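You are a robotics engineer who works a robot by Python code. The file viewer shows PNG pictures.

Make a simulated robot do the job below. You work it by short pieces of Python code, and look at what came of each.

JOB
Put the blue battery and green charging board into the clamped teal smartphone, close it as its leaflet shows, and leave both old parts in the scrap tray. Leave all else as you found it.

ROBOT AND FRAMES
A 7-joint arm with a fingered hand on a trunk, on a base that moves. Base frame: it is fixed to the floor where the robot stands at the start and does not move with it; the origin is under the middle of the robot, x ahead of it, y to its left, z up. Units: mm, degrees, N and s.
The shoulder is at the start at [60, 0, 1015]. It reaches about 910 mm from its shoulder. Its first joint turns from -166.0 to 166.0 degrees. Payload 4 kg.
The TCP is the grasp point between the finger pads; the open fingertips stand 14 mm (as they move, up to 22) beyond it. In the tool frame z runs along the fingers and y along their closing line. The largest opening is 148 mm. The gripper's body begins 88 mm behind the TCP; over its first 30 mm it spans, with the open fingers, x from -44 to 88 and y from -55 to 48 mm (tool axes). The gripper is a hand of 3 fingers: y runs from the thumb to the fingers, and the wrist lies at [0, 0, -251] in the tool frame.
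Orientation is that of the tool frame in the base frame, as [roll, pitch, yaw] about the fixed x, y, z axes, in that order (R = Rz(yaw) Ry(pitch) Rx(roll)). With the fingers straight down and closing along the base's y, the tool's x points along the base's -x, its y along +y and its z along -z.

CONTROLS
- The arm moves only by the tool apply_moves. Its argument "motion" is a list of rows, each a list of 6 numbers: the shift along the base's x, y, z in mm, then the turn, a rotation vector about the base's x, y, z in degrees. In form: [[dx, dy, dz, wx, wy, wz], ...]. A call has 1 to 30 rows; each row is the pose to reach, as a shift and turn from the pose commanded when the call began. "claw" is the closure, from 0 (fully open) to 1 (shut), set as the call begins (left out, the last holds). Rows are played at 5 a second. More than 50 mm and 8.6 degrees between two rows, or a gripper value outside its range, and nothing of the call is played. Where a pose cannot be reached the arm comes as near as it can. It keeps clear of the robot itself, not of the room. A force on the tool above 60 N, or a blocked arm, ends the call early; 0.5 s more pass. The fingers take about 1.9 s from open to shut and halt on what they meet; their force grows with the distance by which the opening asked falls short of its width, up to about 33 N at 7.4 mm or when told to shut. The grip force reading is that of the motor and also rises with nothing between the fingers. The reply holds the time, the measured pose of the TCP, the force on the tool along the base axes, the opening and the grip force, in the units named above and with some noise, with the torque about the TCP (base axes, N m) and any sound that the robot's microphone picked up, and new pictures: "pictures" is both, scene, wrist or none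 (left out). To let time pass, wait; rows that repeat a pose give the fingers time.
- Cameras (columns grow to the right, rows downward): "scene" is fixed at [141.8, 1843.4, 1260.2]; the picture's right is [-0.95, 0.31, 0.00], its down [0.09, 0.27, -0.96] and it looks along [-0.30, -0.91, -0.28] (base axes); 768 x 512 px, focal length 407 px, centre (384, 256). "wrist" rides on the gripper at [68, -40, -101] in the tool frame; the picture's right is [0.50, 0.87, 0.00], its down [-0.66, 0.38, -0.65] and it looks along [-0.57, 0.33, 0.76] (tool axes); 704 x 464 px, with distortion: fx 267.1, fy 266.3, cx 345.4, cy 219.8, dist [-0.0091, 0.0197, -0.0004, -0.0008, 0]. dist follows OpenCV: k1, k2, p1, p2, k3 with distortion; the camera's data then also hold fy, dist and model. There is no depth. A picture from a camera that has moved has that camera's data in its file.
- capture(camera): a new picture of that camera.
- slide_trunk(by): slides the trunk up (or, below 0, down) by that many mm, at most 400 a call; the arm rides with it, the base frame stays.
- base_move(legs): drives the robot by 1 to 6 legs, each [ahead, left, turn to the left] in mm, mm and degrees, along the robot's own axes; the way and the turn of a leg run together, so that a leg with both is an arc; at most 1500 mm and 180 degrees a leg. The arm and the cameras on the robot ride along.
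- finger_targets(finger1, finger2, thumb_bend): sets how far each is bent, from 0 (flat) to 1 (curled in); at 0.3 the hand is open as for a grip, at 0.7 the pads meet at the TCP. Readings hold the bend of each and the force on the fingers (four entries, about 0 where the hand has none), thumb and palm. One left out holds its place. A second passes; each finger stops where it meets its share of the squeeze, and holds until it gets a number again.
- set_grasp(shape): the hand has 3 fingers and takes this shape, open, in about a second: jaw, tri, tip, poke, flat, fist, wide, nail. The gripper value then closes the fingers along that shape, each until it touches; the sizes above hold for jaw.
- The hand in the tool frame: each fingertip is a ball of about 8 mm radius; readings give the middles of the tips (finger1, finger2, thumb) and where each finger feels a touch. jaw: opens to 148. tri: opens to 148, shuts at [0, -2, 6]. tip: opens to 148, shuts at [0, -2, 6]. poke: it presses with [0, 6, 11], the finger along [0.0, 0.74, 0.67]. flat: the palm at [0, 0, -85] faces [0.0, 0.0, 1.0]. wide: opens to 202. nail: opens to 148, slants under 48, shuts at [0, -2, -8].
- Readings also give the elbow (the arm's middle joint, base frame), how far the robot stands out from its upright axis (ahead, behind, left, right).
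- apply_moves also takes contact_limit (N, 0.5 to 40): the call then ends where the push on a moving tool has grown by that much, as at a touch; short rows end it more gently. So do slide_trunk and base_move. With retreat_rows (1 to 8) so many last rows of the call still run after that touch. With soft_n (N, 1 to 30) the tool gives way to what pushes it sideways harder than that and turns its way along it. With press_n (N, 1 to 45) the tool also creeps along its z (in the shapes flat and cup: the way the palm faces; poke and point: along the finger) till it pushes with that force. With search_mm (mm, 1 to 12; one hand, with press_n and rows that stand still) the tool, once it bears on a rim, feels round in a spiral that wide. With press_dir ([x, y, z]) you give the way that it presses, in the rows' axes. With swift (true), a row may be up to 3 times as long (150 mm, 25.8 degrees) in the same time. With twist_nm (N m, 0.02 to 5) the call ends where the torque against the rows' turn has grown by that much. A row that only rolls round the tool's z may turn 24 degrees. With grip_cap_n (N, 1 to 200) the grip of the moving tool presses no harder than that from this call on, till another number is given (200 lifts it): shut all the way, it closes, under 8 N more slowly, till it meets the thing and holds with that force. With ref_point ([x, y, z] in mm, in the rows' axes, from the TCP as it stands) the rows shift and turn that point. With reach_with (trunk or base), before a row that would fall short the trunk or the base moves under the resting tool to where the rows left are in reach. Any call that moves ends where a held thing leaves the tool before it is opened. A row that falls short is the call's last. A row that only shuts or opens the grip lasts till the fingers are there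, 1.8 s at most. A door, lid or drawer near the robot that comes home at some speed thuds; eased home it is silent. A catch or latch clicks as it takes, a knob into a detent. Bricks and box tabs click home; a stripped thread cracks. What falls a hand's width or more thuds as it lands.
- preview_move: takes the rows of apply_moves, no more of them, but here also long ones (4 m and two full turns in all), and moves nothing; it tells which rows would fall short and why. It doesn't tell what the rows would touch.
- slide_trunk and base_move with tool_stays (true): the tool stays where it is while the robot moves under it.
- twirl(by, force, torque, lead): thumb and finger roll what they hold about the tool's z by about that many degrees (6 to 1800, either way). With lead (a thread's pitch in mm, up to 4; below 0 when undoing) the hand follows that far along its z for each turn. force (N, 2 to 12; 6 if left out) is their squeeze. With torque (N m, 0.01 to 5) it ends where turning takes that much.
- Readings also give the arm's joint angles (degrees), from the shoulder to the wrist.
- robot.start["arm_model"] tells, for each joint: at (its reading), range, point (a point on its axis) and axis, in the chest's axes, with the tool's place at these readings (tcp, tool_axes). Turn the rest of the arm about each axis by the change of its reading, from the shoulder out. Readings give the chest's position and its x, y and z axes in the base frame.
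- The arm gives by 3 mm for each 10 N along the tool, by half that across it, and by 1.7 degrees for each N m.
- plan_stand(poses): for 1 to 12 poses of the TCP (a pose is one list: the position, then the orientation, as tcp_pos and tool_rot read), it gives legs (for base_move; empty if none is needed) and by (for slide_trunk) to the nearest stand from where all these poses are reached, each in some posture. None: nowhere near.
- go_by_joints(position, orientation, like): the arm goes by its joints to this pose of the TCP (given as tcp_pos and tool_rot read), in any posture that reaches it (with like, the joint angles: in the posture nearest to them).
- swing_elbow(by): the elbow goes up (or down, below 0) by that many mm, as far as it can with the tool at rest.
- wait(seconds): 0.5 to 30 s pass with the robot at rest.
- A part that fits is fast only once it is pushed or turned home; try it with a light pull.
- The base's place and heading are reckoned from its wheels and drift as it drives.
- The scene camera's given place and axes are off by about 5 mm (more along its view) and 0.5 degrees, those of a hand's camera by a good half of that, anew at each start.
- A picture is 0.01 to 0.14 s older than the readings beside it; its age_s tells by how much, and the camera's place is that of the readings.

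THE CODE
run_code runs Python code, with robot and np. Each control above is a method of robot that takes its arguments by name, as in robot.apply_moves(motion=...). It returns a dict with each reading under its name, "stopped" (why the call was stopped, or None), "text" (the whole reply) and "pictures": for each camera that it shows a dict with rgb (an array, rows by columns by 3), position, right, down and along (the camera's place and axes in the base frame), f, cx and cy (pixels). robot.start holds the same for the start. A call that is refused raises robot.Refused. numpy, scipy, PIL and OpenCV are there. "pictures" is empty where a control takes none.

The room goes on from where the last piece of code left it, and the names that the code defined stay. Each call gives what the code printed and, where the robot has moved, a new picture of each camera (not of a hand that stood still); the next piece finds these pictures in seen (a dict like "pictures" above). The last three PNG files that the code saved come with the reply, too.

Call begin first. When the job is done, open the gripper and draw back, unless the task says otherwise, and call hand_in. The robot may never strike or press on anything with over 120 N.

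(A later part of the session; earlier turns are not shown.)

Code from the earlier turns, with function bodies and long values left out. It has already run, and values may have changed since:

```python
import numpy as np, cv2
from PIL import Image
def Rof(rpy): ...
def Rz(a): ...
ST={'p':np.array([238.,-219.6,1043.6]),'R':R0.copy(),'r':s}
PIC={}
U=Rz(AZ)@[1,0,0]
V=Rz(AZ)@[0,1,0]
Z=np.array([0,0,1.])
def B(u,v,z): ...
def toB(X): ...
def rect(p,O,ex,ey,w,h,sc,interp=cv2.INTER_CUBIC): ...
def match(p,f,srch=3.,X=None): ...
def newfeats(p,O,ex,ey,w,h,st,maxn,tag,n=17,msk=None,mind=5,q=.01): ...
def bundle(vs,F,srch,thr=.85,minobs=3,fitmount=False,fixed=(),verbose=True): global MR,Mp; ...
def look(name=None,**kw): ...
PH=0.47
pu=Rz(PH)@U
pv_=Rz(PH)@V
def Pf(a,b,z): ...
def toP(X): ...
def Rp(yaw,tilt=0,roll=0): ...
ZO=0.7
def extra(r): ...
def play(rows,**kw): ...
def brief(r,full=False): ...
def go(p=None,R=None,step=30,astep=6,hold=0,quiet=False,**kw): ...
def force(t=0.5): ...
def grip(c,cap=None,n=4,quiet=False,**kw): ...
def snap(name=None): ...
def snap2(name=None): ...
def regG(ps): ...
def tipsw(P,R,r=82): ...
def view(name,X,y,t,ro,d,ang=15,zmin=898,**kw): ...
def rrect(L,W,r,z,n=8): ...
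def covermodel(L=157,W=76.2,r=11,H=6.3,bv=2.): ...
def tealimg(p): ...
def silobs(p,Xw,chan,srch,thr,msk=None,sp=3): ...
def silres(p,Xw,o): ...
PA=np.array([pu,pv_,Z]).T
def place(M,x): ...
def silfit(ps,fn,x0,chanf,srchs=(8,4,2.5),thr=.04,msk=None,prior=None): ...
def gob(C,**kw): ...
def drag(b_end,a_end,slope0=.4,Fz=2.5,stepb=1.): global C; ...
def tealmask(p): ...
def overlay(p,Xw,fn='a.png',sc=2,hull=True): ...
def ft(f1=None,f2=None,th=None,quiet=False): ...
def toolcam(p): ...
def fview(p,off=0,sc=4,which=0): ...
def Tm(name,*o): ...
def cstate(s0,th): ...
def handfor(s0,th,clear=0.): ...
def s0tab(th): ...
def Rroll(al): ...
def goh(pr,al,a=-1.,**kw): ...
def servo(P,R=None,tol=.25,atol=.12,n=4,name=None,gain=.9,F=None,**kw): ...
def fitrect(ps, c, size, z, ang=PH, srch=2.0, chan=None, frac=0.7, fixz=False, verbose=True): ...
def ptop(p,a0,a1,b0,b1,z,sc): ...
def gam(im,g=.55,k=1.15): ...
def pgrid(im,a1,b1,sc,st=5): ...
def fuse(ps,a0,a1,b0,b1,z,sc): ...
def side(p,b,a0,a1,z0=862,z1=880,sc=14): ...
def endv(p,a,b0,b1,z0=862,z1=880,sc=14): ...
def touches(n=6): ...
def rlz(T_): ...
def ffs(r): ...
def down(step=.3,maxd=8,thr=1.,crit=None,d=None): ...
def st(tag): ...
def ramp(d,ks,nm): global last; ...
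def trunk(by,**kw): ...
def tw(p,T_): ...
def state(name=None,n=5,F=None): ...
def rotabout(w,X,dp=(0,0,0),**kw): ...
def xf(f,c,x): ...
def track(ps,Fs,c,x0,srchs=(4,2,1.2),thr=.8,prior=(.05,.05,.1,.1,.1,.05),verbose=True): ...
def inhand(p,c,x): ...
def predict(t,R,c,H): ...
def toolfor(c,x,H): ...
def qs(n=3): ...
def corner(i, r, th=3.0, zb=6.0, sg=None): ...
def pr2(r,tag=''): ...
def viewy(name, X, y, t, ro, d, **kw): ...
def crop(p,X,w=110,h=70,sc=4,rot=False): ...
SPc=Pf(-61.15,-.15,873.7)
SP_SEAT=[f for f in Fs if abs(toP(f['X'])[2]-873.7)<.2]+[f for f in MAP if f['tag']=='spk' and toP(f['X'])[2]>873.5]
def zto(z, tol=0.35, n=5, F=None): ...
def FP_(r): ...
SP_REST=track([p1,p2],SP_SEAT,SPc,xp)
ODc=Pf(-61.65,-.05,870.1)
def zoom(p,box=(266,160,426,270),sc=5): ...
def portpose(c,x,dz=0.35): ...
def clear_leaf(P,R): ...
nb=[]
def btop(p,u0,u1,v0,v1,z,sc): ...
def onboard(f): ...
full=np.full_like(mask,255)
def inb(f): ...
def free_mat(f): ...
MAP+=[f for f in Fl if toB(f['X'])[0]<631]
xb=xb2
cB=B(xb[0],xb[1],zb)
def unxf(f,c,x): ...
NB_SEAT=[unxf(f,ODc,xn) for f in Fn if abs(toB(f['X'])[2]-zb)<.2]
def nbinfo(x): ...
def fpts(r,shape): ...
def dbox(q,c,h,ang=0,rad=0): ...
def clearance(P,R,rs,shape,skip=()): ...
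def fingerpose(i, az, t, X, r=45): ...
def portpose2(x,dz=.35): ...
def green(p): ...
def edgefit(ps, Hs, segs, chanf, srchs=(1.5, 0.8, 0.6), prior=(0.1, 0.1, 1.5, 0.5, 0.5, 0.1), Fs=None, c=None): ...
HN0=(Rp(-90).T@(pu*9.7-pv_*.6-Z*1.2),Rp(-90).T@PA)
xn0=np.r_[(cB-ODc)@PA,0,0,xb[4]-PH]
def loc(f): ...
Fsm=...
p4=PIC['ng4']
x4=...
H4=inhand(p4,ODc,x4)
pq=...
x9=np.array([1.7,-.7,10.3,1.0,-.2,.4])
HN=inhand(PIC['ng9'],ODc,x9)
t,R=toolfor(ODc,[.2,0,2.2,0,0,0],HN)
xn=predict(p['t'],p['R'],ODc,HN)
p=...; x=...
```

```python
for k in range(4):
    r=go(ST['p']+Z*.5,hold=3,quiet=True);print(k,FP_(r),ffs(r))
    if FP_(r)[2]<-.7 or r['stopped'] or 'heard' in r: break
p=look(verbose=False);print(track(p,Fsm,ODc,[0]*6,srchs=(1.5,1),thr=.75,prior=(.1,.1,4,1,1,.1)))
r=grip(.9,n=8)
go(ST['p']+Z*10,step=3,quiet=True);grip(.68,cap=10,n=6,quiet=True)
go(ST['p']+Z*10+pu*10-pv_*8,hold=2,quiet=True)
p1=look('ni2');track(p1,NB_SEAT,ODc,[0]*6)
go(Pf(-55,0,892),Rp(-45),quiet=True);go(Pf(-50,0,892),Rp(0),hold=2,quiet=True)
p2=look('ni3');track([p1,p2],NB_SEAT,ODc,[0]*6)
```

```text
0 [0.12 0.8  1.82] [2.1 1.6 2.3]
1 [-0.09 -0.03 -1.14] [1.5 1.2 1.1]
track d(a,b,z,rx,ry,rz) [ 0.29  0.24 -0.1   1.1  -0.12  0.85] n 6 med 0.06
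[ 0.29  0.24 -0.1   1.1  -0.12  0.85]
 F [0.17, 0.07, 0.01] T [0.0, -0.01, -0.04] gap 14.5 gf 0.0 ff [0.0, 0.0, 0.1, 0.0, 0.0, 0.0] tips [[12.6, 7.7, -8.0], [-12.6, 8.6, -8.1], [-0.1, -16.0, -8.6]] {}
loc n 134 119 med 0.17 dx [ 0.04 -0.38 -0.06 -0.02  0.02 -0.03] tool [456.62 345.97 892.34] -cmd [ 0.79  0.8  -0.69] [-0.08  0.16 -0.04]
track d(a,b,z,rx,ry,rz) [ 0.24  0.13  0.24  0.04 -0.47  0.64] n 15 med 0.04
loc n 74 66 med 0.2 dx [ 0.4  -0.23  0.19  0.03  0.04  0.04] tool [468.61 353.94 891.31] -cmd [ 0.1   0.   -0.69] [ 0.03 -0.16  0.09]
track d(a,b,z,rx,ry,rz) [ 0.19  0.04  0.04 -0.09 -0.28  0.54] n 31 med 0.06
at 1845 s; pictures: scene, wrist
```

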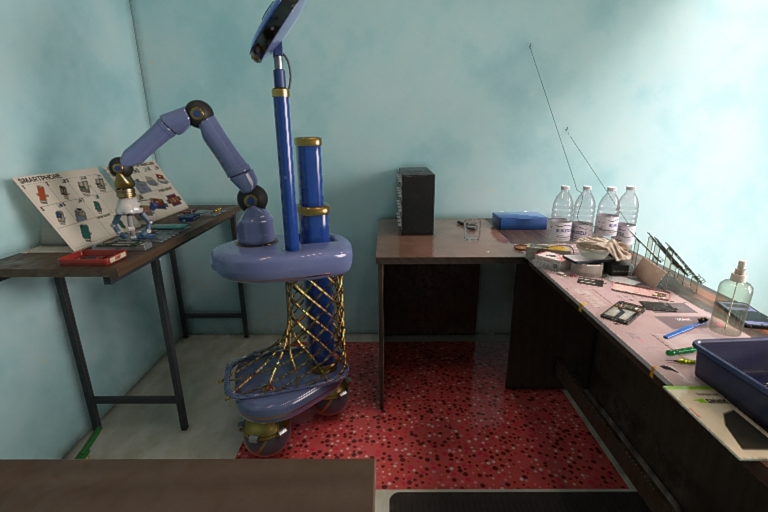

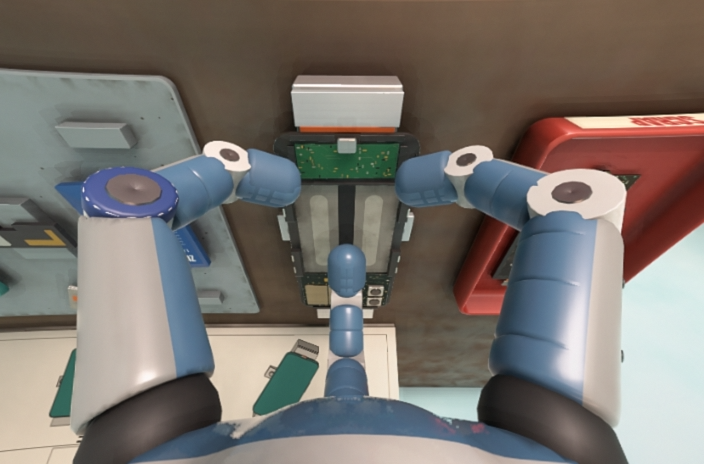

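```python
NB_IN=track([p1,p2],NB_SEAT,ODc,[0]*6,verbose=False)
MAP=[f for f in MAP if f['tag']!='sprest']
go(ST['p']+Z*8,quiet=True)
def sppose(x,dz=-1.35):
    Rb=PA@Rof(x[3:6]*np.array([0,0,1]))@PA.T
    return SPc+PA@x[:3]+Rb@(pu*-5.9+Z*dz),Rb@Rp(0,-1.5)
T0,R=sppose(SP_REST)
go(T0+Z*30,R,quiet=True);grip(.76,n=3,quiet=True);go(T0+Z*10,R,hold=2,quiet=True)
p=look('sq0');xp=track(p,SP_SEAT,SPc,SP_REST,prior=(.05,.05,1,1,1,.05))
print(clearance(T0,R,[26]*3,'nail',skip=('spk','mid')))
T0,R=sppose(xp)
servo(T0+Z*4,R,tol=.4,n=3)
p=look('sq1');xp=track(p,SP_SEAT,SPc,xp,prior=(.05,.05,1,1,1,.05))
```

```text
loc n 30 20 med 0.25 dx [-0.72  0.31  0.06 -0.04 -0.01 -0.01] tool [513.3  139.86 871.22] -cmd [-0.46 -0.27 -0.26] [0.1  0.1  0.04]
track d(a,b,z,rx,ry,rz) [  60.75 -214.12  -11.     -0.24    0.01   -0.99] n 13 med 0.06
[(np.float64(4.2), 'batt'), (np.float64(12.4), 'shield'), (np.float64(3.7), 'cover')]
servo 3 err [ 0.51  0.88 -0.58] [ 0.44 -0.12  0.36] nin 16
loc n 25 15 med 0.29 dx [-0.55 -0.61 -0.46 -0.02  0.01 -0.02] tool [513.45 139.27 865.95] -cmd [ 0.12 -0.57  0.06] [-0.14  0.28 -0.09]
track d(a,b,z,rx,ry,rz) [  60.53 -214.11  -10.86   -0.35   -0.03   -0.92] n 13 med 0.05
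at 1855 s; pictures: scene, wrist
```

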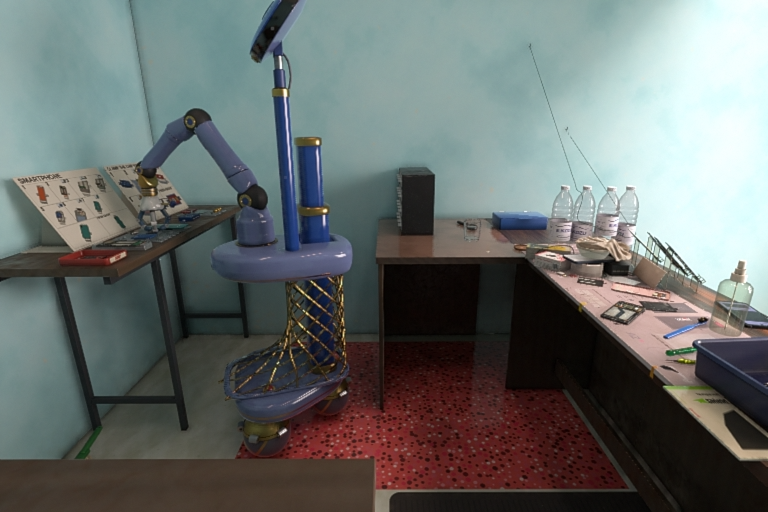

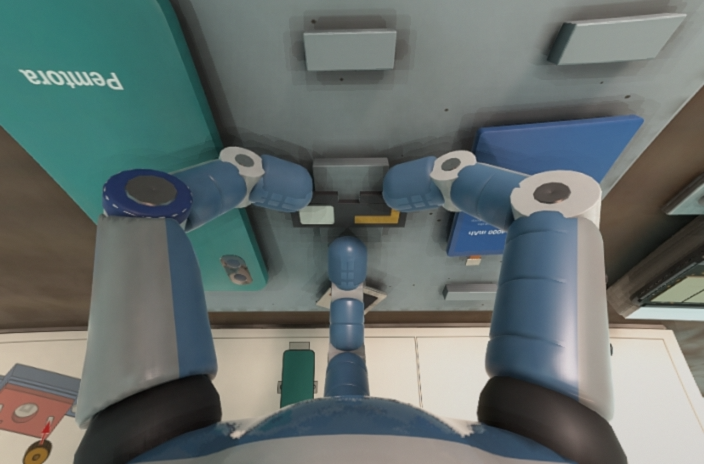

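```python
T0,R=sppose(xp);Floc=MAP+[xf(f,SPc,xp) for f in SP_SEAT]
p=zto(T0[2]-.1,tol=.3,n=5,F=Floc)
r=grip(1,cap=3,n=14)
p=state('sq2',F=Floc);xp=track(p,SP_SEAT,SPc,xp)
r=go(ST['p']+Z*4,step=.8,hold=3,quiet=True)
p=state('sq3');xp=track(p,SP_SEAT,SPc,xp+[0,0,3,0,0,0])
```

```text
zto 4 [  -6.62 -215.06  861.69] [0.  0.  0.1]
 F [0.04, -0.04, 1.19] T [-0.02, 0.02, 0.0] gap 25.4 gf 3.0 ff [2.2, 5.0, 0.0, 0.0, 2.1, 0.0] tips [[16.2, 6.8, -9.5], [-19.3, 11.4, -6.9], [0.1, -21.6, -7.9]] {'touch': [[9.6, 7.9, -1.5], [-13.7, 8.7, -1.0], [-5.5, -15.9, -0.7]]}
tool [  -6.46 -215.07  861.81] rot [-0.05  0.09 -0.11] nin 23 F(f1,f2,th | a,b,z) [2.28 5.   2.06 0.06 0.08 1.66] gap 25.4
   f1 tip rlz [17.43 -2.21 -9.5 ] tipP [ -17.01 -200.77  870.23] touchP [ -10.75 -203.14  861.69]
   f2 tip rlz [22.41 -0.22 -6.9 ] tipP [  15.76 -215.33  868.63] touchP [  10.51 -214.53  862.72]
   th tip rlz [21.6  0.1 -7.9] tipP [ -18.   -233.41  868.82] touchP [ -10.56 -231.15  862.19]
track d(a,b,z,rx,ry,rz) [  61.37 -214.09  -10.67    0.21    3.32   -1.77] n 13 med 0.05
tool [  -6.34 -215.03  865.27] rot [-0.08  0.18 -0.04] nin 15 F(f1,f2,th | a,b,z) [ 2.62  2.62  0.02 -0.14  0.03  0.04] gap 22.9
   f1 tip rlz [17.43 -2.21 -9.5 ] tipP [ -16.89 -200.74  873.7 ] touchP [  -9.56 -202.76  865.44]
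   f2 tip rlz [20.52  1.46 -7.  ] tipP [  13.95 -216.9   872.11] touchP [   9.94 -211.99  865.01]
   th tip rlz [19.4 -0.1 -9.8] tipP [ -16.58 -231.59  874.23] touchP [nan nan nan]
track d(a,b,z,rx,ry,rz) [  63.15 -217.27   -7.19    0.14    3.34   -1.34] n 1 med 0.0
at 1873 s; pictures: scene, wrist
```

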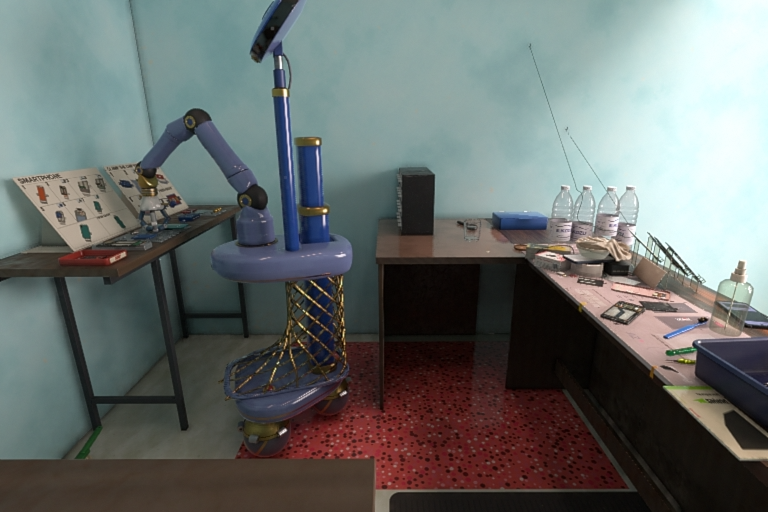

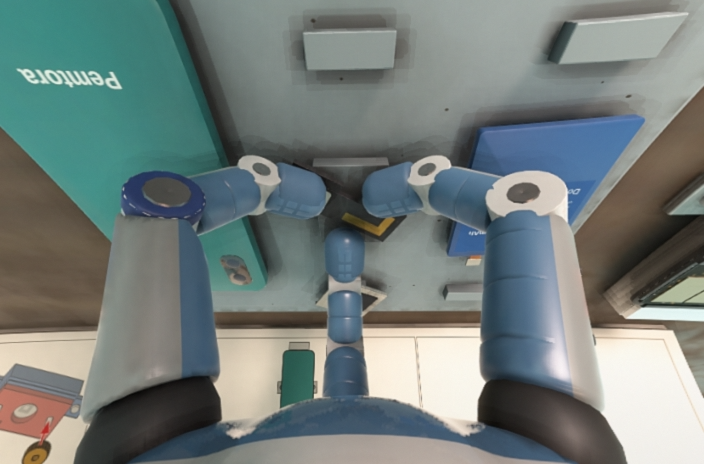

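```python
p=PIC['sq3']
Image.fromarray(np.hstack([pgrid(gam(ptop(p,-40,40,-255,-175,865,8)),40,-175,8,10),zoom(p,(266,130,426,258),5)])).save('a.png')
def search(p,Fs,c,x0,rz,rng=6):
    best=(0,None)
    for z_ in rz:
        for da in np.arange(-rng,rng+1,4):
            for db in np.arange(-rng,rng+1,4):
                x=np.array(x0,float)+[da,db,0,0,0,z_];ms=[match(p,xf(f,c,x),3) for f in Fs];sc=sum(m[1]>.85 for m in ms if m)
                if sc>best[0]: best=(sc,x)
    print(best);return best[1]
x=search(p,SP_SEAT,SPc,[60,-217,-8,0,0,0],(-45,-38,-31,-24))
xp=track(p,SP_SEAT,SPc,x,prior=(.05,.05,.5,.1,.1,.05))
```

```text
(9, array([  54., -215.,   -8.,    0.,    0.,  -31.]))
track d(a,b,z,rx,ry,rz) [  55.97 -217.12   -9.76    5.72    5.14  -27.88] n 9 med 0.05
at 1873 s; pictures: a.png
```

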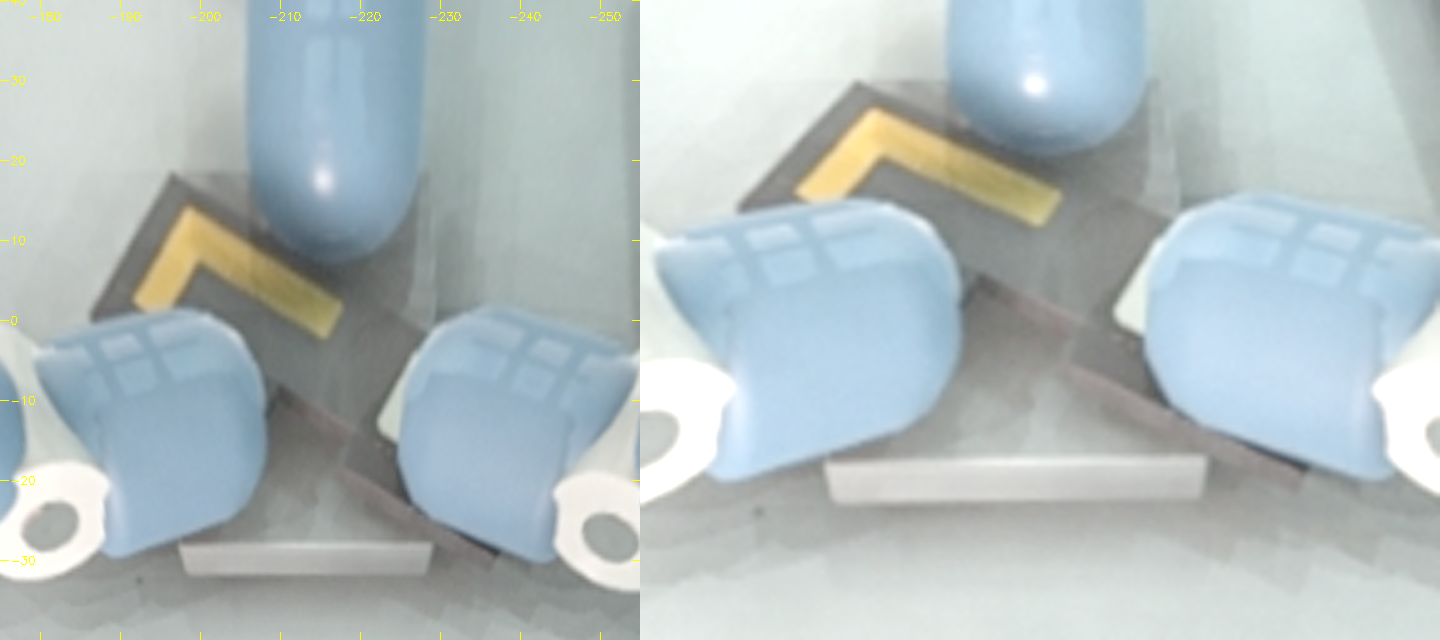

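```python
for k in range(6):
    r=go(ST['p']-Z*.6,hold=2,quiet=True);print(FP_(r),ffs(r))
    if FP_(r)[2]>.7: break
r=grip(.72,n=12)
go(ST['p']+Z*9,step=3,hold=2,quiet=True)
p=look('sq4');xp=track(p,SP_SEAT,SPc,np.r_[xp[:2],-10.9,0,0,xp[5]],prior=(.05,.05,1,1,1,.05))
```

```text
!! STOP stopped in row 2: the held thing left the tool; the commanded pose is now the measured one [] [513.13 139.13 865.15]
[ 0.38 -0.19 -0.3 ] [2.6 2.6 0. ]
[-0.04 -0.23 -0.56] [2.6 2.7 0. ]
[-0.16 -0.2  -0.44] [2.6 2.7 0. ]
[ 0.04 -0.31  0.31] [2.5 2.5 0. ]
[-0.27  0.39  0.18] [2.6 2.6 0.1]
[-0.03 -0.05 -0.12] [2.6 2.7 0.2]
 F [-0.18, -0.11, 0.3] T [-0.03, 0.02, 0.02] gap 40.3 gf 0.0 ff [0.0, 0.1, 0.0, 0.0, 0.2, 0.0] tips [[24.8, 14.4, -7.6], [-25.1, 14.2, -7.9], [1.1, -29.2, -8.2]] {}
loc n 27 21 med 0.23 dx [ 0.22 -0.77 -0.95 -0.03  0.03  0.05] tool [514.21 139.12 871.42] -cmd [ 1.08 -0.    0.27] [-0.03 -0.02 -0.13]
track d(a,b,z,rx,ry,rz) [  53.45 -219.95  -10.93   -0.2    -0.23  -29.82] n 14 med 0.04
at 1884 s; pictures: scene, wrist
```

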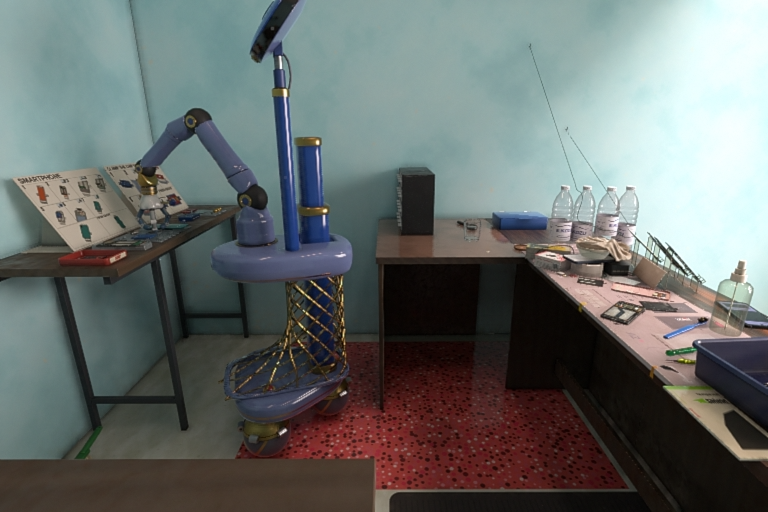

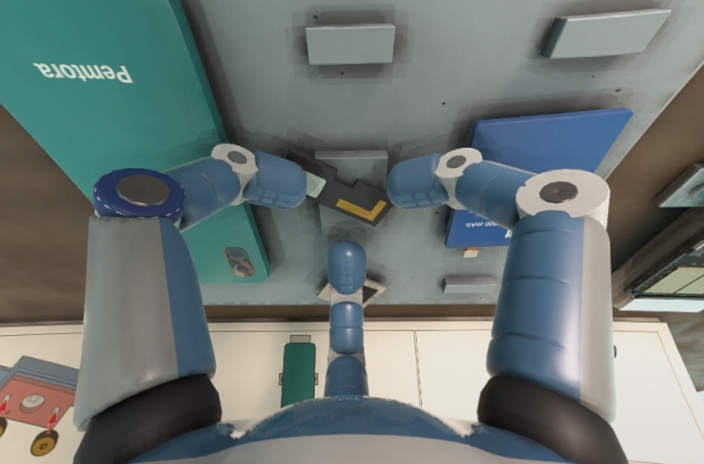

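```python
def sppose(x,dz=-2.1):
    Rb=PA@Rof(x[3:6]*np.array([0,0,1]))@PA.T
    return SPc+PA@x[:3]+Rb@(pu*-6.0+Z*dz),Rb@Rp(0,-.5)
grip(.765,n=3,quiet=True)
T0,R=sppose(xp);print(clearance(T0,R,[25.5]*3,'nail',skip=('spk',)))
go(T0+Z*8,R,hold=2,quiet=True)
p=look('sq5');xp=track(p,SP_SEAT,SPc,xp,prior=(.05,.05,1,1,1,.05));T0,R=sppose(xp);Floc=MAP+[xf(f,SPc,xp) for f in SP_SEAT]
servo(T0+Z*4,R,tol=.4,atol=.3,n=4,F=Floc)
p=zto(T0[2],tol=.3,n=5,F=Floc)
r=grip(1,cap=3,n=14)
p=state('sq6',F=Floc);xp=track(p,SP_SEAT,SPc,xp)
```

```text
[(np.float64(1.9), 'mid'), (np.float64(1.1), 'mid'), (np.float64(5.1), 'mid')]
loc n 73 63 med 0.14 dx [-0.46 -0.62  0.39  0.04  0.   -0.06] tool [507.73 137.05 869.07] -cmd [ 0.36 -0.09  0.4 ] [-0.22  0.05 -0.09]
track d(a,b,z,rx,ry,rz) [  53.66 -220.04  -11.26   -0.2    -0.23  -30.  ] n 13 med 0.07
servo 4 err [-0.4  -0.    0.92] [ 0.21  0.45 -0.1 ] nin 62
zto 3 [ -12.95 -217.04  860.19] [1.5 0.1 0. ]
 F [0.09, -0.03, 1.98] T [-0.04, -0.02, 0.0] gap 26.7 gf 2.7 ff [1.6, 4.5, 0.0, 0.0, 1.9, 0.1] tips [[15.9, 7.5, -9.1], [-19.5, 11.0, -7.8], [0.5, -21.4, -8.9]] {'touch': [[9.4, 8.1, -0.9], [-15.1, 9.2, -2.7], [-5.3, -16.3, -0.6]]}
tool [ -12.74 -217.05  859.97] rot [-0.11 -0.3  -0.15] nin 55 F(f1,f2,th | a,b,z) [ 1.6   4.54  1.94 -0.02 -0.39  2.21] gap 26.7
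   f1 tip rlz [17.52 -1.46 -9.1 ] tipP [ -14.37 -199.47  868.23] touchP [  -9.97 -204.06  860.27]
   f2 tip rlz [22.39  0.22 -7.8 ] tipP [   6.42 -228.35  867.47] touchP [   2.41 -225.47  862.36]
   th tip rlz [21.4  0.5 -8.9] tipP [ -31.65 -227.28  867.94] touchP [ -23.99 -229.65  860.2 ]
track d(a,b,z,rx,ry,rz) [  54.09 -220.87  -11.12   -0.21    2.07  -31.  ] n 13 med 0.07
at 1903 s; pictures: scene, wrist
```

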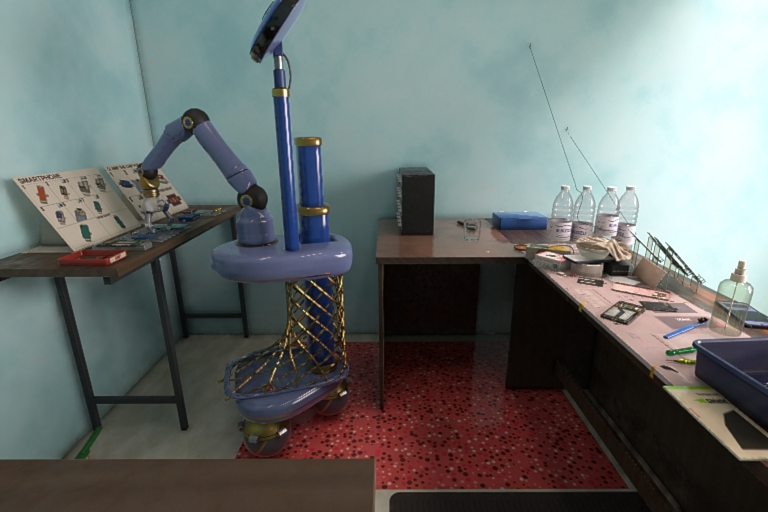

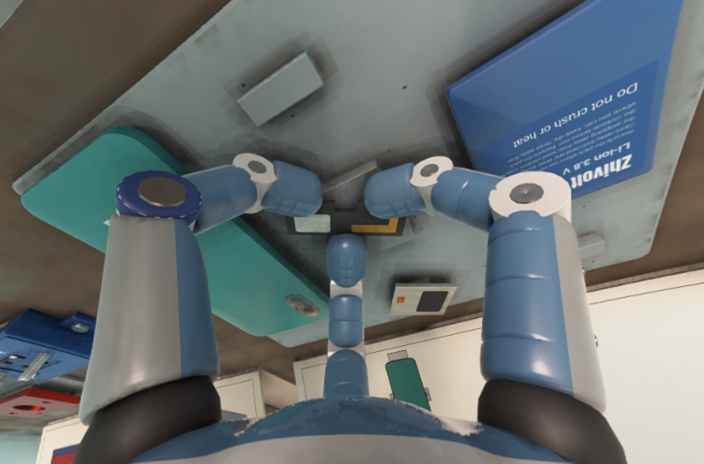

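```python
for k in range(4):
    r=go(ST['p']+Z*1.2,step=.6,hold=3,quiet=True);p=look(verbose=False);xp=track(p,SP_SEAT,SPc,xp+[0,0,.8,0,0,0],verbose=False);print(k,toP(p['t']),FP_(r),ffs(r),xp)
    if r['stopped'] or ffs(r).min()<.4: break
p=state('sq7');xp=track(p,SP_SEAT,SPc,xp);HS=inhand(p,SPc,xp);print(HS[0])
force(4);p=look('sq8',verbose=False);xp=track(p,SP_SEAT,SPc,xp);print(inhand(p,SPc,xp)[0],ffs(ST['r']))
```

```text
0 [ -12.98 -217.37  861.55] [-0.16 -0.31 -0.36] [1.5 2.8 1.2] [  53.92 -221.35  -10.1    -0.1     4.56  -30.43]
1 [ -12.95 -217.43  862.39] [-0.28 -0.02 -0.04] [1.4 2.8 1. ] [  53.95 -221.41   -9.26   -0.11    4.53  -30.41]
2 [ -12.9  -216.35  863.96] [0.   0.21 0.07] [1.5 2.8 1.1] [  53.99 -220.32   -7.69   -0.11    4.53  -30.4 ]
3 [ -12.89 -216.35  864.81] [-0.18  0.31  0.3 ] [1.5 2.7 1. ] [  54.03 -220.34   -6.87   -0.15    4.55  -30.42]
tool [ -12.89 -216.35  864.8 ] rot [-0.19 -0.21 -0.11] nin 57 F(f1,f2,th | a,b,z) [ 1.52  2.88  1.14  0.14 -0.01 -0.05] gap 26.5
   f1 tip rlz [17.52 -1.46 -9.1 ] tipP [ -14.51 -198.76  873.03] touchP [ -10.31 -203.36  865.83]
   f2 tip rlz [21.72  0.18 -8.1 ] tipP [   5.73 -227.26  872.57] touchP [   2.48 -224.64  865.32]
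   th tip rlz [21.4  0.5 -8.9] tipP [ -31.78 -226.59  872.81] touchP [ -24.32 -228.66  864.98]
track d(a,b,z,rx,ry,rz) [  54.01 -220.33   -6.84   -0.15    4.57  -30.43] n 13 med 0.07
[-6.48  2.92 -1.94]
track d(a,b,z,rx,ry,rz) [  54.   -220.33   -6.83   -0.14    4.56  -30.41] n 13 med 0.08
[-6.47  2.91 -1.95] [1.4 2.8 1.1]
at 1918 s; pictures: scene, wrist
```

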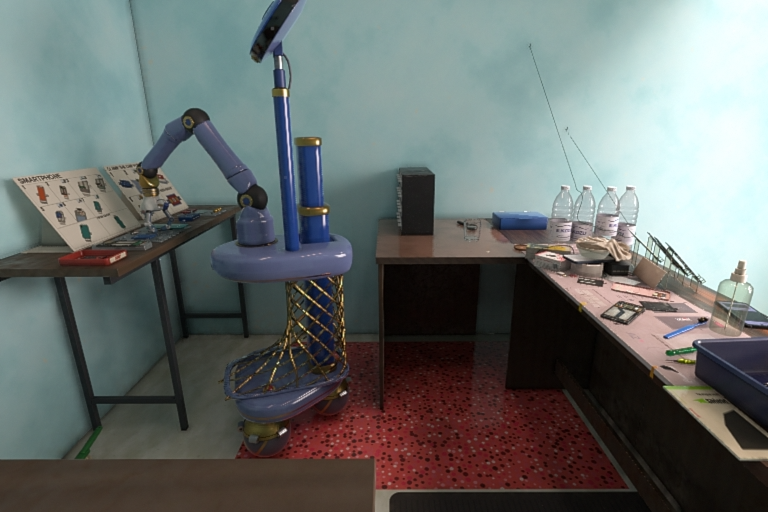

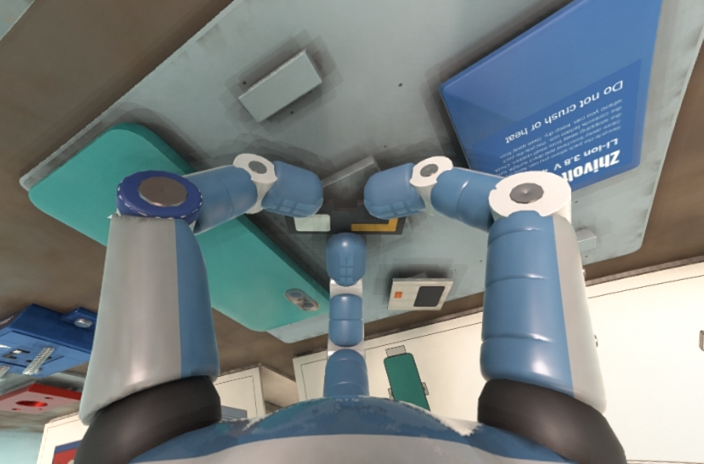

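```python
HS=inhand(PIC['sq8'],SPc,xp)
go(ST['p']+Z*14,step=2,quiet=True)
t,R=toolfor(SPc,[0,0,9,0,2.5,0],HS)
r=go(t,R,step=6,astep=1.2,hold=2,quiet=True);print(ffs(r))
p=look('si0');xp=track(p,SP_SEAT,SPc,predict(p['t'],p['R'],SPc,HS));HS=inhand(p,SPc,xp);print(HS[0])
if ffs(r).min()>.5:
    t,R=toolfor(SPc,[0,0,3.5,0,2.5,0],HS)
    p=servo(t,R,tol=.3,atol=.3,n=7,name='si1');xp=track(p,SP_SEAT,SPc,predict(p['t'],p['R'],SPc,HS));print(ffs(ST['r']))
```

```text
[1.5 2.7 1.1]
loc n 53 52 med 0.14 dx [ 0.97 -0.15 -0.11  0.04 -0.    0.03] tool [451.59 354.37 880.86] -cmd [1.2  0.08 0.48] [-0.08  0.13 -0.26]
track d(a,b,z,rx,ry,rz) [ 1.24  0.05  9.42  0.02  2.97 -0.21] n 13 med 0.07
[-6.5   2.94 -1.9 ]
servo 2 err [ 0.26 -0.12 -0.05] [-0.04  0.04  0.21] nin 47
track d(a,b,z,rx,ry,rz) [-0.24  0.1   3.53  0.    2.38 -0.26] n 13 med 0.07
[1.5 2.8 1. ]
at 1932 s; pictures: scene, wrist
```

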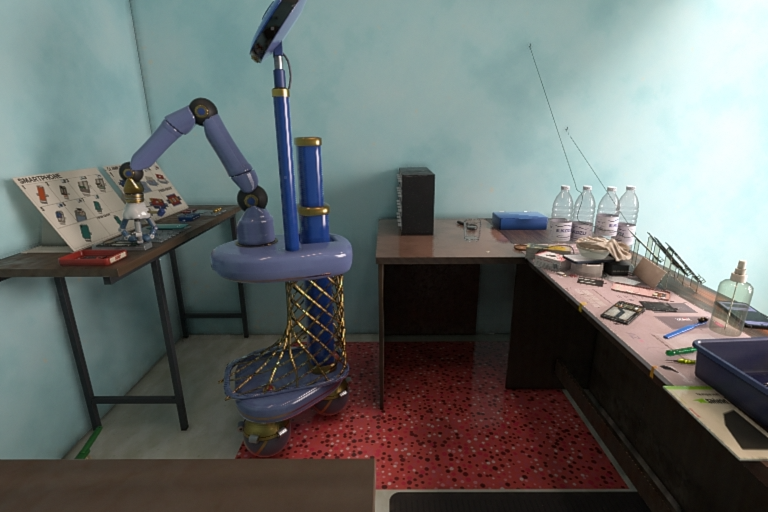

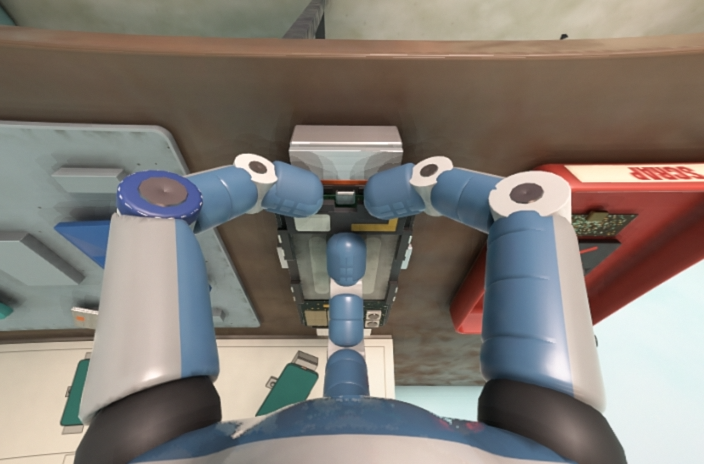

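```python
go(ST['p']+pu*.6,hold=2,quiet=True)
for k in range(16):
    p=look('si2',verbose=False);xp=track(p,SP_SEAT,SPc,predict(p['t'],p['R'],SPc,HS),verbose=False);r=ST['r']
    print(k,FP_(r),ffs(r),xp)
    if 'heard' in r or r['stopped'] or FP_(r)[2]>4.5 or np.abs(FP_(r)[:2]).max()>2: break
    lat=-(xp[:2]-[.3,0]);lat=np.where(np.abs(lat)>.45,lat*.6,0)
    dz=.5 if (np.abs(lat).max()==0 or xp[2]>3.2) else 0
    r=go(ST['p']-Z*dz+PA@np.r_[lat,0],hold=3,quiet=True)
```

```text
0 [-0.21 -0.3  -0.27] [1.5 2.7 1.1] [ 0.86  0.21  3.3  -0.04  2.39 -0.27]
1 [ 0.01  0.16 -0.03] [1.6 2.6 1.1] [ 0.87  0.21  3.29 -0.03  2.38 -0.27]
2 [-0.09 -0.23 -0.28] [1.5 2.7 1.1] [-0.2   0.26  2.09  0.03  2.39 -0.21]
3 [-0.06 -0.48 -0.09] [1.5 2.7 1.1] [-0.15  0.27  2.07 -0.01  2.37 -0.26]
4 [-0.35 -0.1  -0.16] [1.6 2.7 1.1] [-0.12  0.42  1.56  0.01  2.4  -0.23]
5 [ 0.04  0.29 -0.47] [1.5 2.7 1.1] [ 0.04  0.63  0.92 -0.01  2.37 -0.25]
6 [-0.2  -0.3   0.06] [1.6 2.7 1.1] [ 0.07 -0.27  0.79 -0.07  2.4  -0.31]
7 [-0.05 -0.26 -0.22] [1.5 2.7 1.1] [ 0.11 -0.21  0.52 -0.02  2.39 -0.26]
8 [ 0.23  0.25 -0.07] [1.4 2.7 1.1] [ 0.05 -0.22  0.58 -0.01  2.41 -0.26]
HEARD snap
9 [0.75 0.97 1.87] [1.7 5.3 1.7] [ 0.04  0.01  0.04 -0.1  -0.5  -0.11]
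10 [0.87 0.74 1.46] [1.7 5.3 1.6] [-0.03 -0.01  0.03 -0.06 -0.51 -0.08]
11 [0.45 0.47 3.09] [2.  5.6 1.9] [ 0.04  0.02  0.01 -0.19 -0.2  -0.19]
12 [0.11 0.61 5.07] [2.2 6.5 2.3] [ 0.03  0.06  0.09 -0.29  0.09 -0.27]
at 1950 s; pictures: scene, wrist
```

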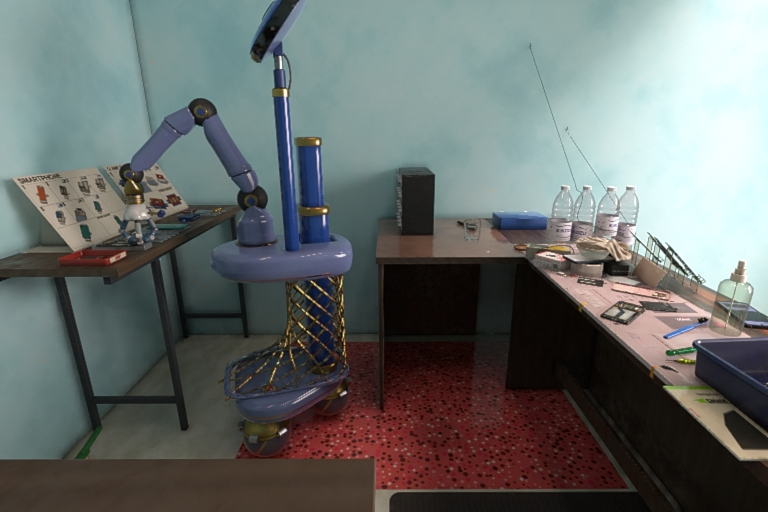

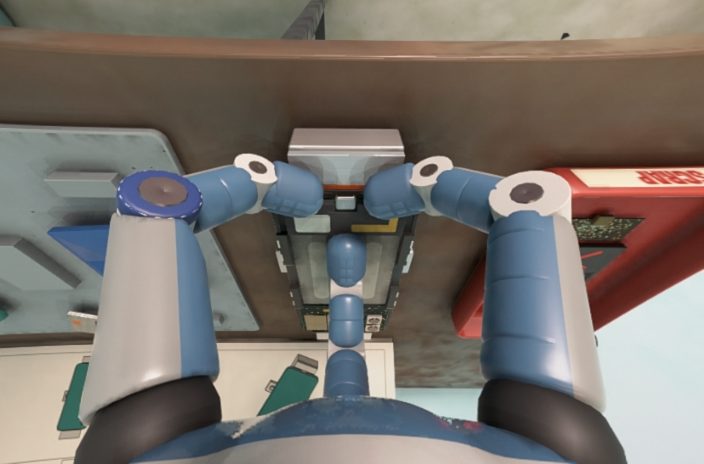

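```python
for k in range(8):
    r=go(ST['p']+Z*.5,hold=3,quiet=True);print(k,FP_(r),ffs(r))
    if FP_(r)[2]<-.6 or r['stopped'] or 'heard' in r: break
p=look(verbose=False);print(track(p,SP_SEAT,SPc,[0]*6))
r=grip(.76,n=8)
go(ST['p']+Z*10,step=3,quiet=True);grip(.68,cap=10,n=5,quiet=True)
go(Pf(-50,0,892),Rp(0),hold=2,quiet=True)
p2=look('si3');track(p2,SP_SEAT,SPc,[0]*6,prior=(.05,.05,.5,.5,.5,.05))
```

```text
0 [0.1  0.29 3.7 ] [2.1 6.1 2.1]
1 [0.27 1.37 1.78] [1.7 4.8 1.6]
2 [0.15 0.27 0.93] [1.5 4.3 1.6]
3 [-0.43  0.95  0.96] [1.6 4.3 1.6]
4 [-0.12 -0.05 -0.77] [1.4 2.9 1.3]
track d(a,b,z,rx,ry,rz) [ 0.14  0.05 -0.1  -0.1  -0.2  -0.15] n 13 med 0.06
[ 0.14  0.05 -0.1  -0.1  -0.2  -0.15]
 F [0.04, -0.09, -0.13] T [0.02, -0.01, -0.02] gap 34.2 gf 0.1 ff [0.0, 0.1, 0.1, 0.1, 0.1, 0.0] tips [[21.5, 13.6, -8.2], [-22.0, 13.9, -7.6], [0.1, -26.6, -7.8]] {}
loc n 65 56 med 0.18 dx [-0.03 -0.13  0.29 -0.02 -0.   -0.02] tool [468.6  354.78 892.14] -cmd [0.09 0.84 0.14] [ 0.02 -0.14 -0.18]
track d(a,b,z,rx,ry,rz) [ 0.13  0.13 -0.34 -0.79 -0.12 -0.58] n 16 med 0.09
at 1961 s; pictures: scene, wrist
```

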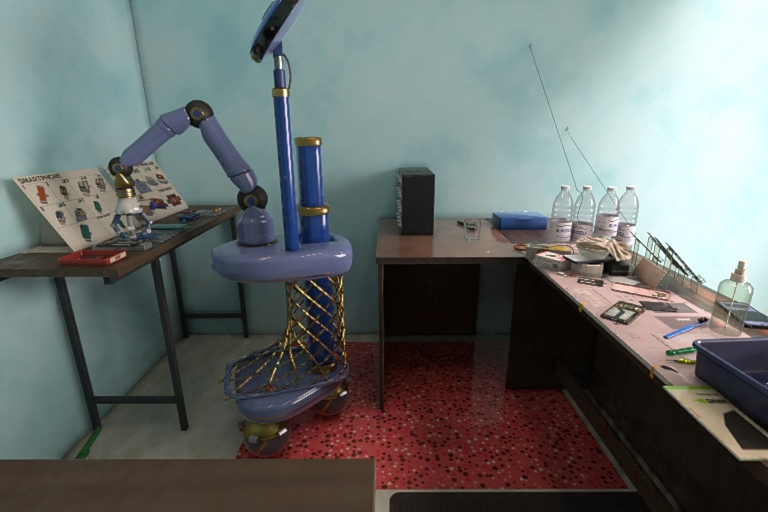

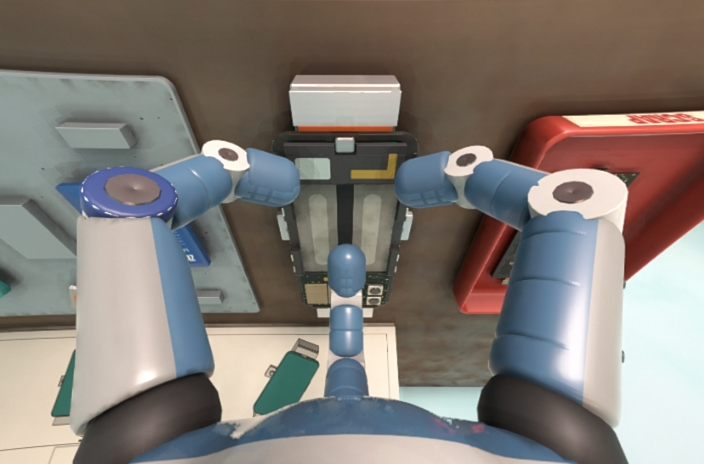

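```python
MAP+=[dict(f,tag='spk') for f in SP_SEAT]
go(ST['p']+Z*25,quiet=True);go(B(513,222,920),Rp(0),quiet=True)
robot.set_grasp(shape='jaw');grip(0,cap=20,n=8,quiet=True);ST['yaw']=0
bs=[viewy('bn%d'%i,B(uu,222.5,864),y,0,0,120,ang=12,zmin=893) for i,(y,uu) in enumerate([(0,513),(90,513),(-90,513),(-180,513)])]
xb=fitrect(bs,(513.5,222.5),(75,58),864,ang=4.1,srch=1.5)
Fb_=newfeats(bs[0],B(556,257,864),-V,-U,69,85,.4,80,'nbt',mind=3.5,q=.004)
cb=B(xb[0],xb[1],864);Rb=Rz(xb[4]-PH)
Fb_=[f for f in Fb_ if abs((Rb.T@(f['X']-cb))@pu)<34 and abs((Rb.T@(f['X']-cb))@pv_)<25.5]
Fb_=bundle(bs,Fb_,1.5,thr=.85,fixed=bs);zz=np.array([f['X'][2] for f in Fb_]);print(len(zz),np.median(zz),zz.std())
zt=np.median(zz)
xbt=np.r_[(B(xb[0],xb[1],zt)-Pf(-10.07,-.15,873.7))@PA,0,0,xb[4]-.49]
NBc=Pf(-10.07,-.15,873.7)
BT_SEAT=[unxf(f,NBc,xbt) for f in Fb_ if abs(f['X'][2]-zt)<.25];print(xbt)
Rb=PA@Rof(xbt[3:])@PA.T;cb=NBc+PA@xbt[:3]
im1=rect(bs[3],cb+Rb@(pu*52+pv_*34),-Rb@pv_,-Rb@pu,68,94,7);im2=rect(PIC['v2'],NBc+pu*52+pv_*34,-pv_,-pu,68,94,7)
Image.fromarray(gam(np.hstack([im1,im2]))).save('a.png')
```

```text
loc n 153 132 med 0.12 dx [-0.13 -0.19  0.1  -0.01 -0.02 -0.02] tool [515.3  224.23 903.54] -cmd [ 0.48  1.62 -0.1 ] [ 0.04 -0.19 -0.22]
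loc n 144 131 med 0.12 dx [-0.54 -0.01  0.49  0.05  0.03 -0.  ] tool [514.   223.55 904.37] -cmd [ 1.11 -0.77  0.73] [ 0.02  0.06 -0.05]
loc n 109 91 med 0.15 dx [-0.21 -0.36  0.34  0.01 -0.03 -0.04] tool [514.4  221.61 904.86] -cmd [1.29 0.93 1.22] [ 0.13 -0.02  0.04]
loc n 109 101 med 0.12 dx [ 0.31 -0.73  0.15  0.04 -0.07 -0.06] tool [511.79 222.55 904.72] -cmd [0.61 0.17 1.08] [ 0.2  -0.08 -0.2 ]
rect [513.4  222.43  75.09  57.92   4.09 863.68] n 16 med 0.08
feats 50 49 49 obs 187 med px 0.057 mount [ 66.44 -39.63 -98.99] [-40.93   0.06  59.69] [49 47 43 48]
49 863.9775721130217 0.04172633634572512
[   3.89 -131.72   -9.72    0.      0.      3.6 ]
at 1987 s; pictures: scene, wrist, a.png
```

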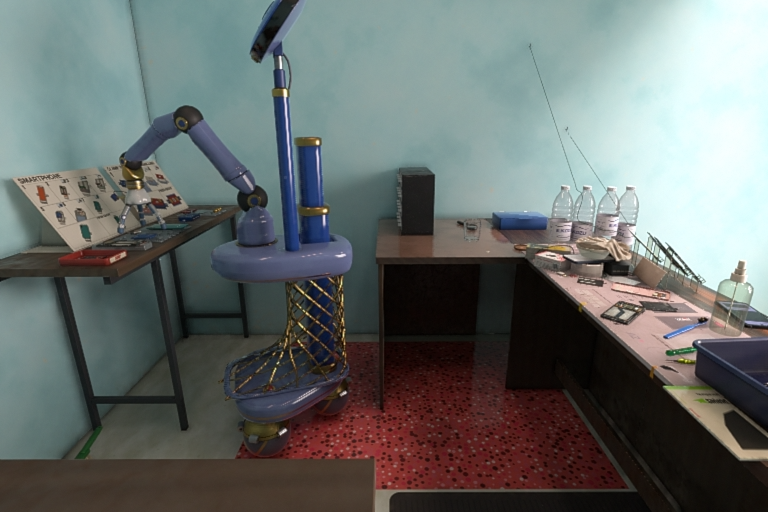

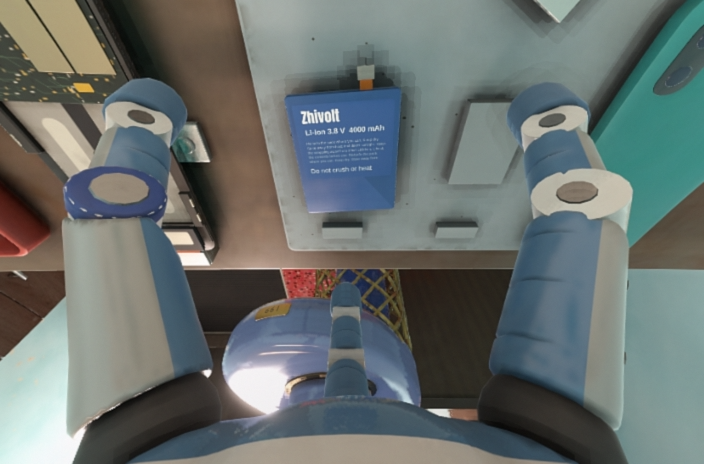

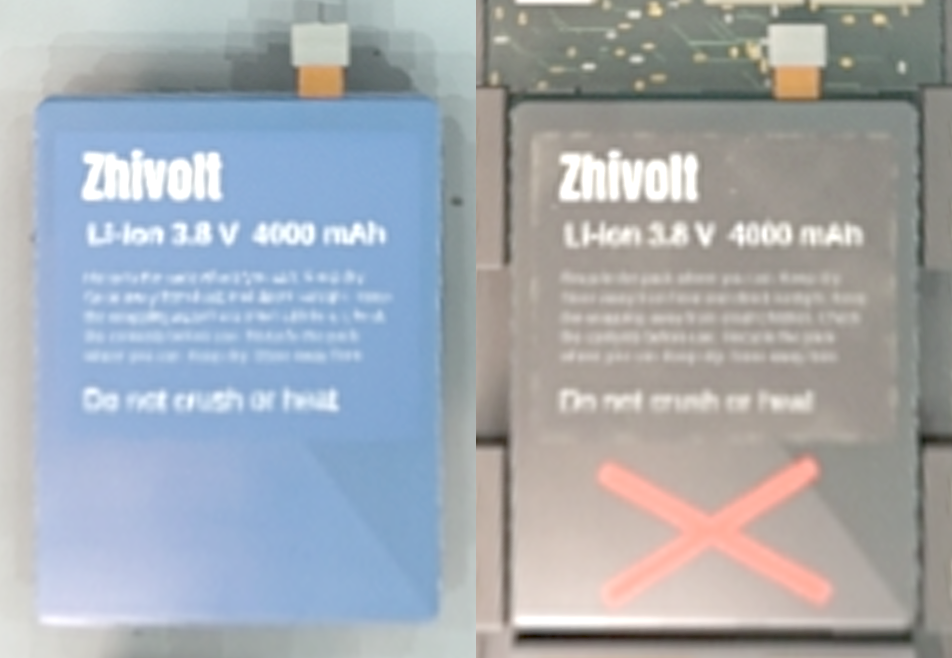

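```python
xc=track([PIC[n] for n in('v0','v1','v2','u0')],BT_SEAT,NBc,[0]*6)
BT_SEAT=[xf(f,NBc,xc) for f in BT_SEAT]
xbt=track(bs,BT_SEAT,NBc,xbt)
MAPB=MAP;MAP=[f for f in MAP if f['tag']!='batt']
go(ST['p']+Z*20,quiet=True)
for y in(-120,-60,0): go(B(520,222,925),Rp(y),quiet=True)
ST['yaw']=0
Rb=PA@Rof(xbt[3:]*[0,0,1])@PA.T;cb=NBc+PA@xbt[:3]
R=Rb@Rp(0,-20)
cs=[min(corner(i,35.5),key=lambda c:(R@c)[2]) for i in(0,2)];mid=(cs[0]+cs[1])/2
T0=cb+Rb@(pu*2.0+pv_*-.5)+Z*(-2.2+ZO)-R@mid;print(toB(T0))
go(T0+Z*22,R,hold=1,quiet=True)
ft(.515,.3,.52,quiet=True);force(2)
go(T0+Z*8,R,hold=1,quiet=True)
servo(T0+Z*5,R,tol=.4,atol=.3,F=MAPB)
p=state('bt0',F=MAPB);track(p,BT_SEAT,NBc,xbt);print(toP(cb))
```

```text
track d(a,b,z,rx,ry,rz) [-0.17 -0.06 -0.03 -0.06 -0.09 -0.13] n 193 med 0.06
track d(a,b,z,rx,ry,rz) [   4.05 -131.66   -9.69    0.1     0.07    3.76] n 196 med 0.03
[530.07 223.22 883.95]
servo 4 err [ 0.85 -0.08  0.1 ] [ 0.11 -0.18 -0.2 ] nin 110
tool [   9.62 -131.14  888.87] rot [-0.14 -0.05 -0.01] nin 110 F(f1,f2,th | a,b,z) [ 0.04  0.04  0.06 -0.01  0.07 -0.02] gap 58.6
   f1 tip rlz [43.23 -0.71  5.9 ] tipP [-11.81 -95.47 875.02] touchP [nan nan nan]
   f2 tip rlz [82.33  0.19  6.  ] tipP [  88.94 -125.81  910.43] touchP [nan nan nan]
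   th tip rlz [42.6  0.3  5.5] tipP [  -6.22 -169.09  875.75] touchP [nan nan nan]
track d(a,b,z,rx,ry,rz) [   4.18 -131.66   -9.84    0.34   -0.02    3.82] n 49 med 0.06
[  -6.02 -131.81  864.01]
at 2009 s; pictures: scene, wrist
```

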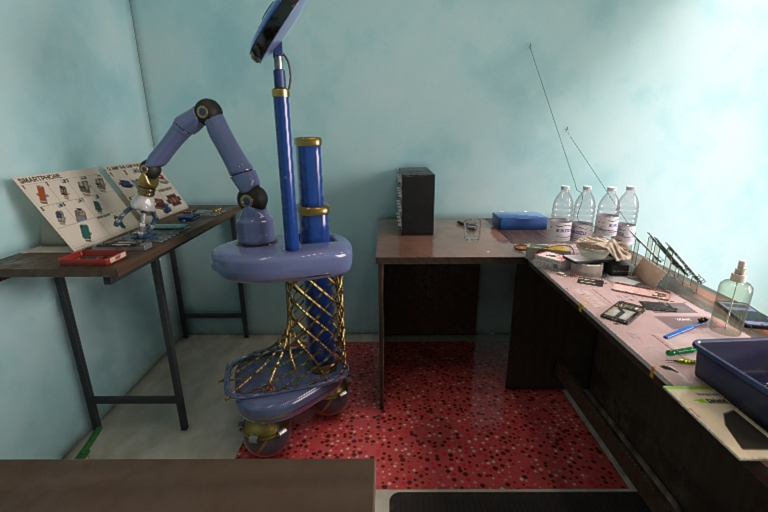

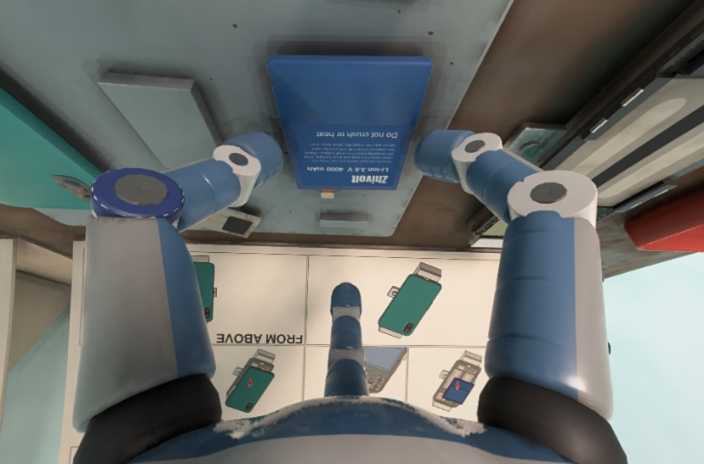

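```python
p=servo(T0+Z*.15,R,tol=.35,atol=.35,n=7,F=MAPB)
play([[0]*6],grip_cap_n=5)
ft(.545,None,.55,quiet=True);r=force(1)[1];print(ffs(r))
ft(.56,None,.573,quiet=True);r=force(1.5)[1];print(ffs(r))
p=state('bt1');xbt=track(p,BT_SEAT,NBc,xbt);cb=NBc+PA@xbt[:3];Rb=PA@Rof(xbt[3:]);print(toP(cb))
T_,Tp,Fq=touches(8)
for i in(0,2): print('touch in battery frame',Rb.T@(p['t']+p['R']@T_[i]-Z*ZO-cb))
```

```text
servo 3 err [ 0.24 -0.12  0.25] [ 0.11 -0.19 -0.21] nin 102
[0.2 0.  0.1]
[3.5 0.  3.6]
tool [   9.49 -131.54  884.1 ] rot [-0.   -0.06  0.12] nin 51 F(f1,f2,th | a,b,z) [ 3.52  0.    3.58  0.35 -0.21  1.18] gap 45.7
   f1 tip rlz [36.93  0.96  5.7 ] tipP [  -7.39 -100.2   872.  ] touchP [  -7.4  -103.29  862.05]
   f2 tip rlz [82.33  0.19  6.  ] tipP [  88.78 -126.14  905.74] touchP [nan nan nan]
   th tip rlz [32.9  0.   5.2] tipP [  -2.18 -160.94  872.95] touchP [  -3.88 -160.2   861.87]
track d(a,b,z,rx,ry,rz) [   4.45 -131.55  -10.05    0.11   -0.17    3.63] n 43 med 0.08
[  -5.62 -131.7   863.65]
touch in battery frame [ 0.4  28.44 -1.3 ]
touch in battery frame [ -0.23 -28.77  -1.76]
at 2025 s; pictures: scene, wrist
```

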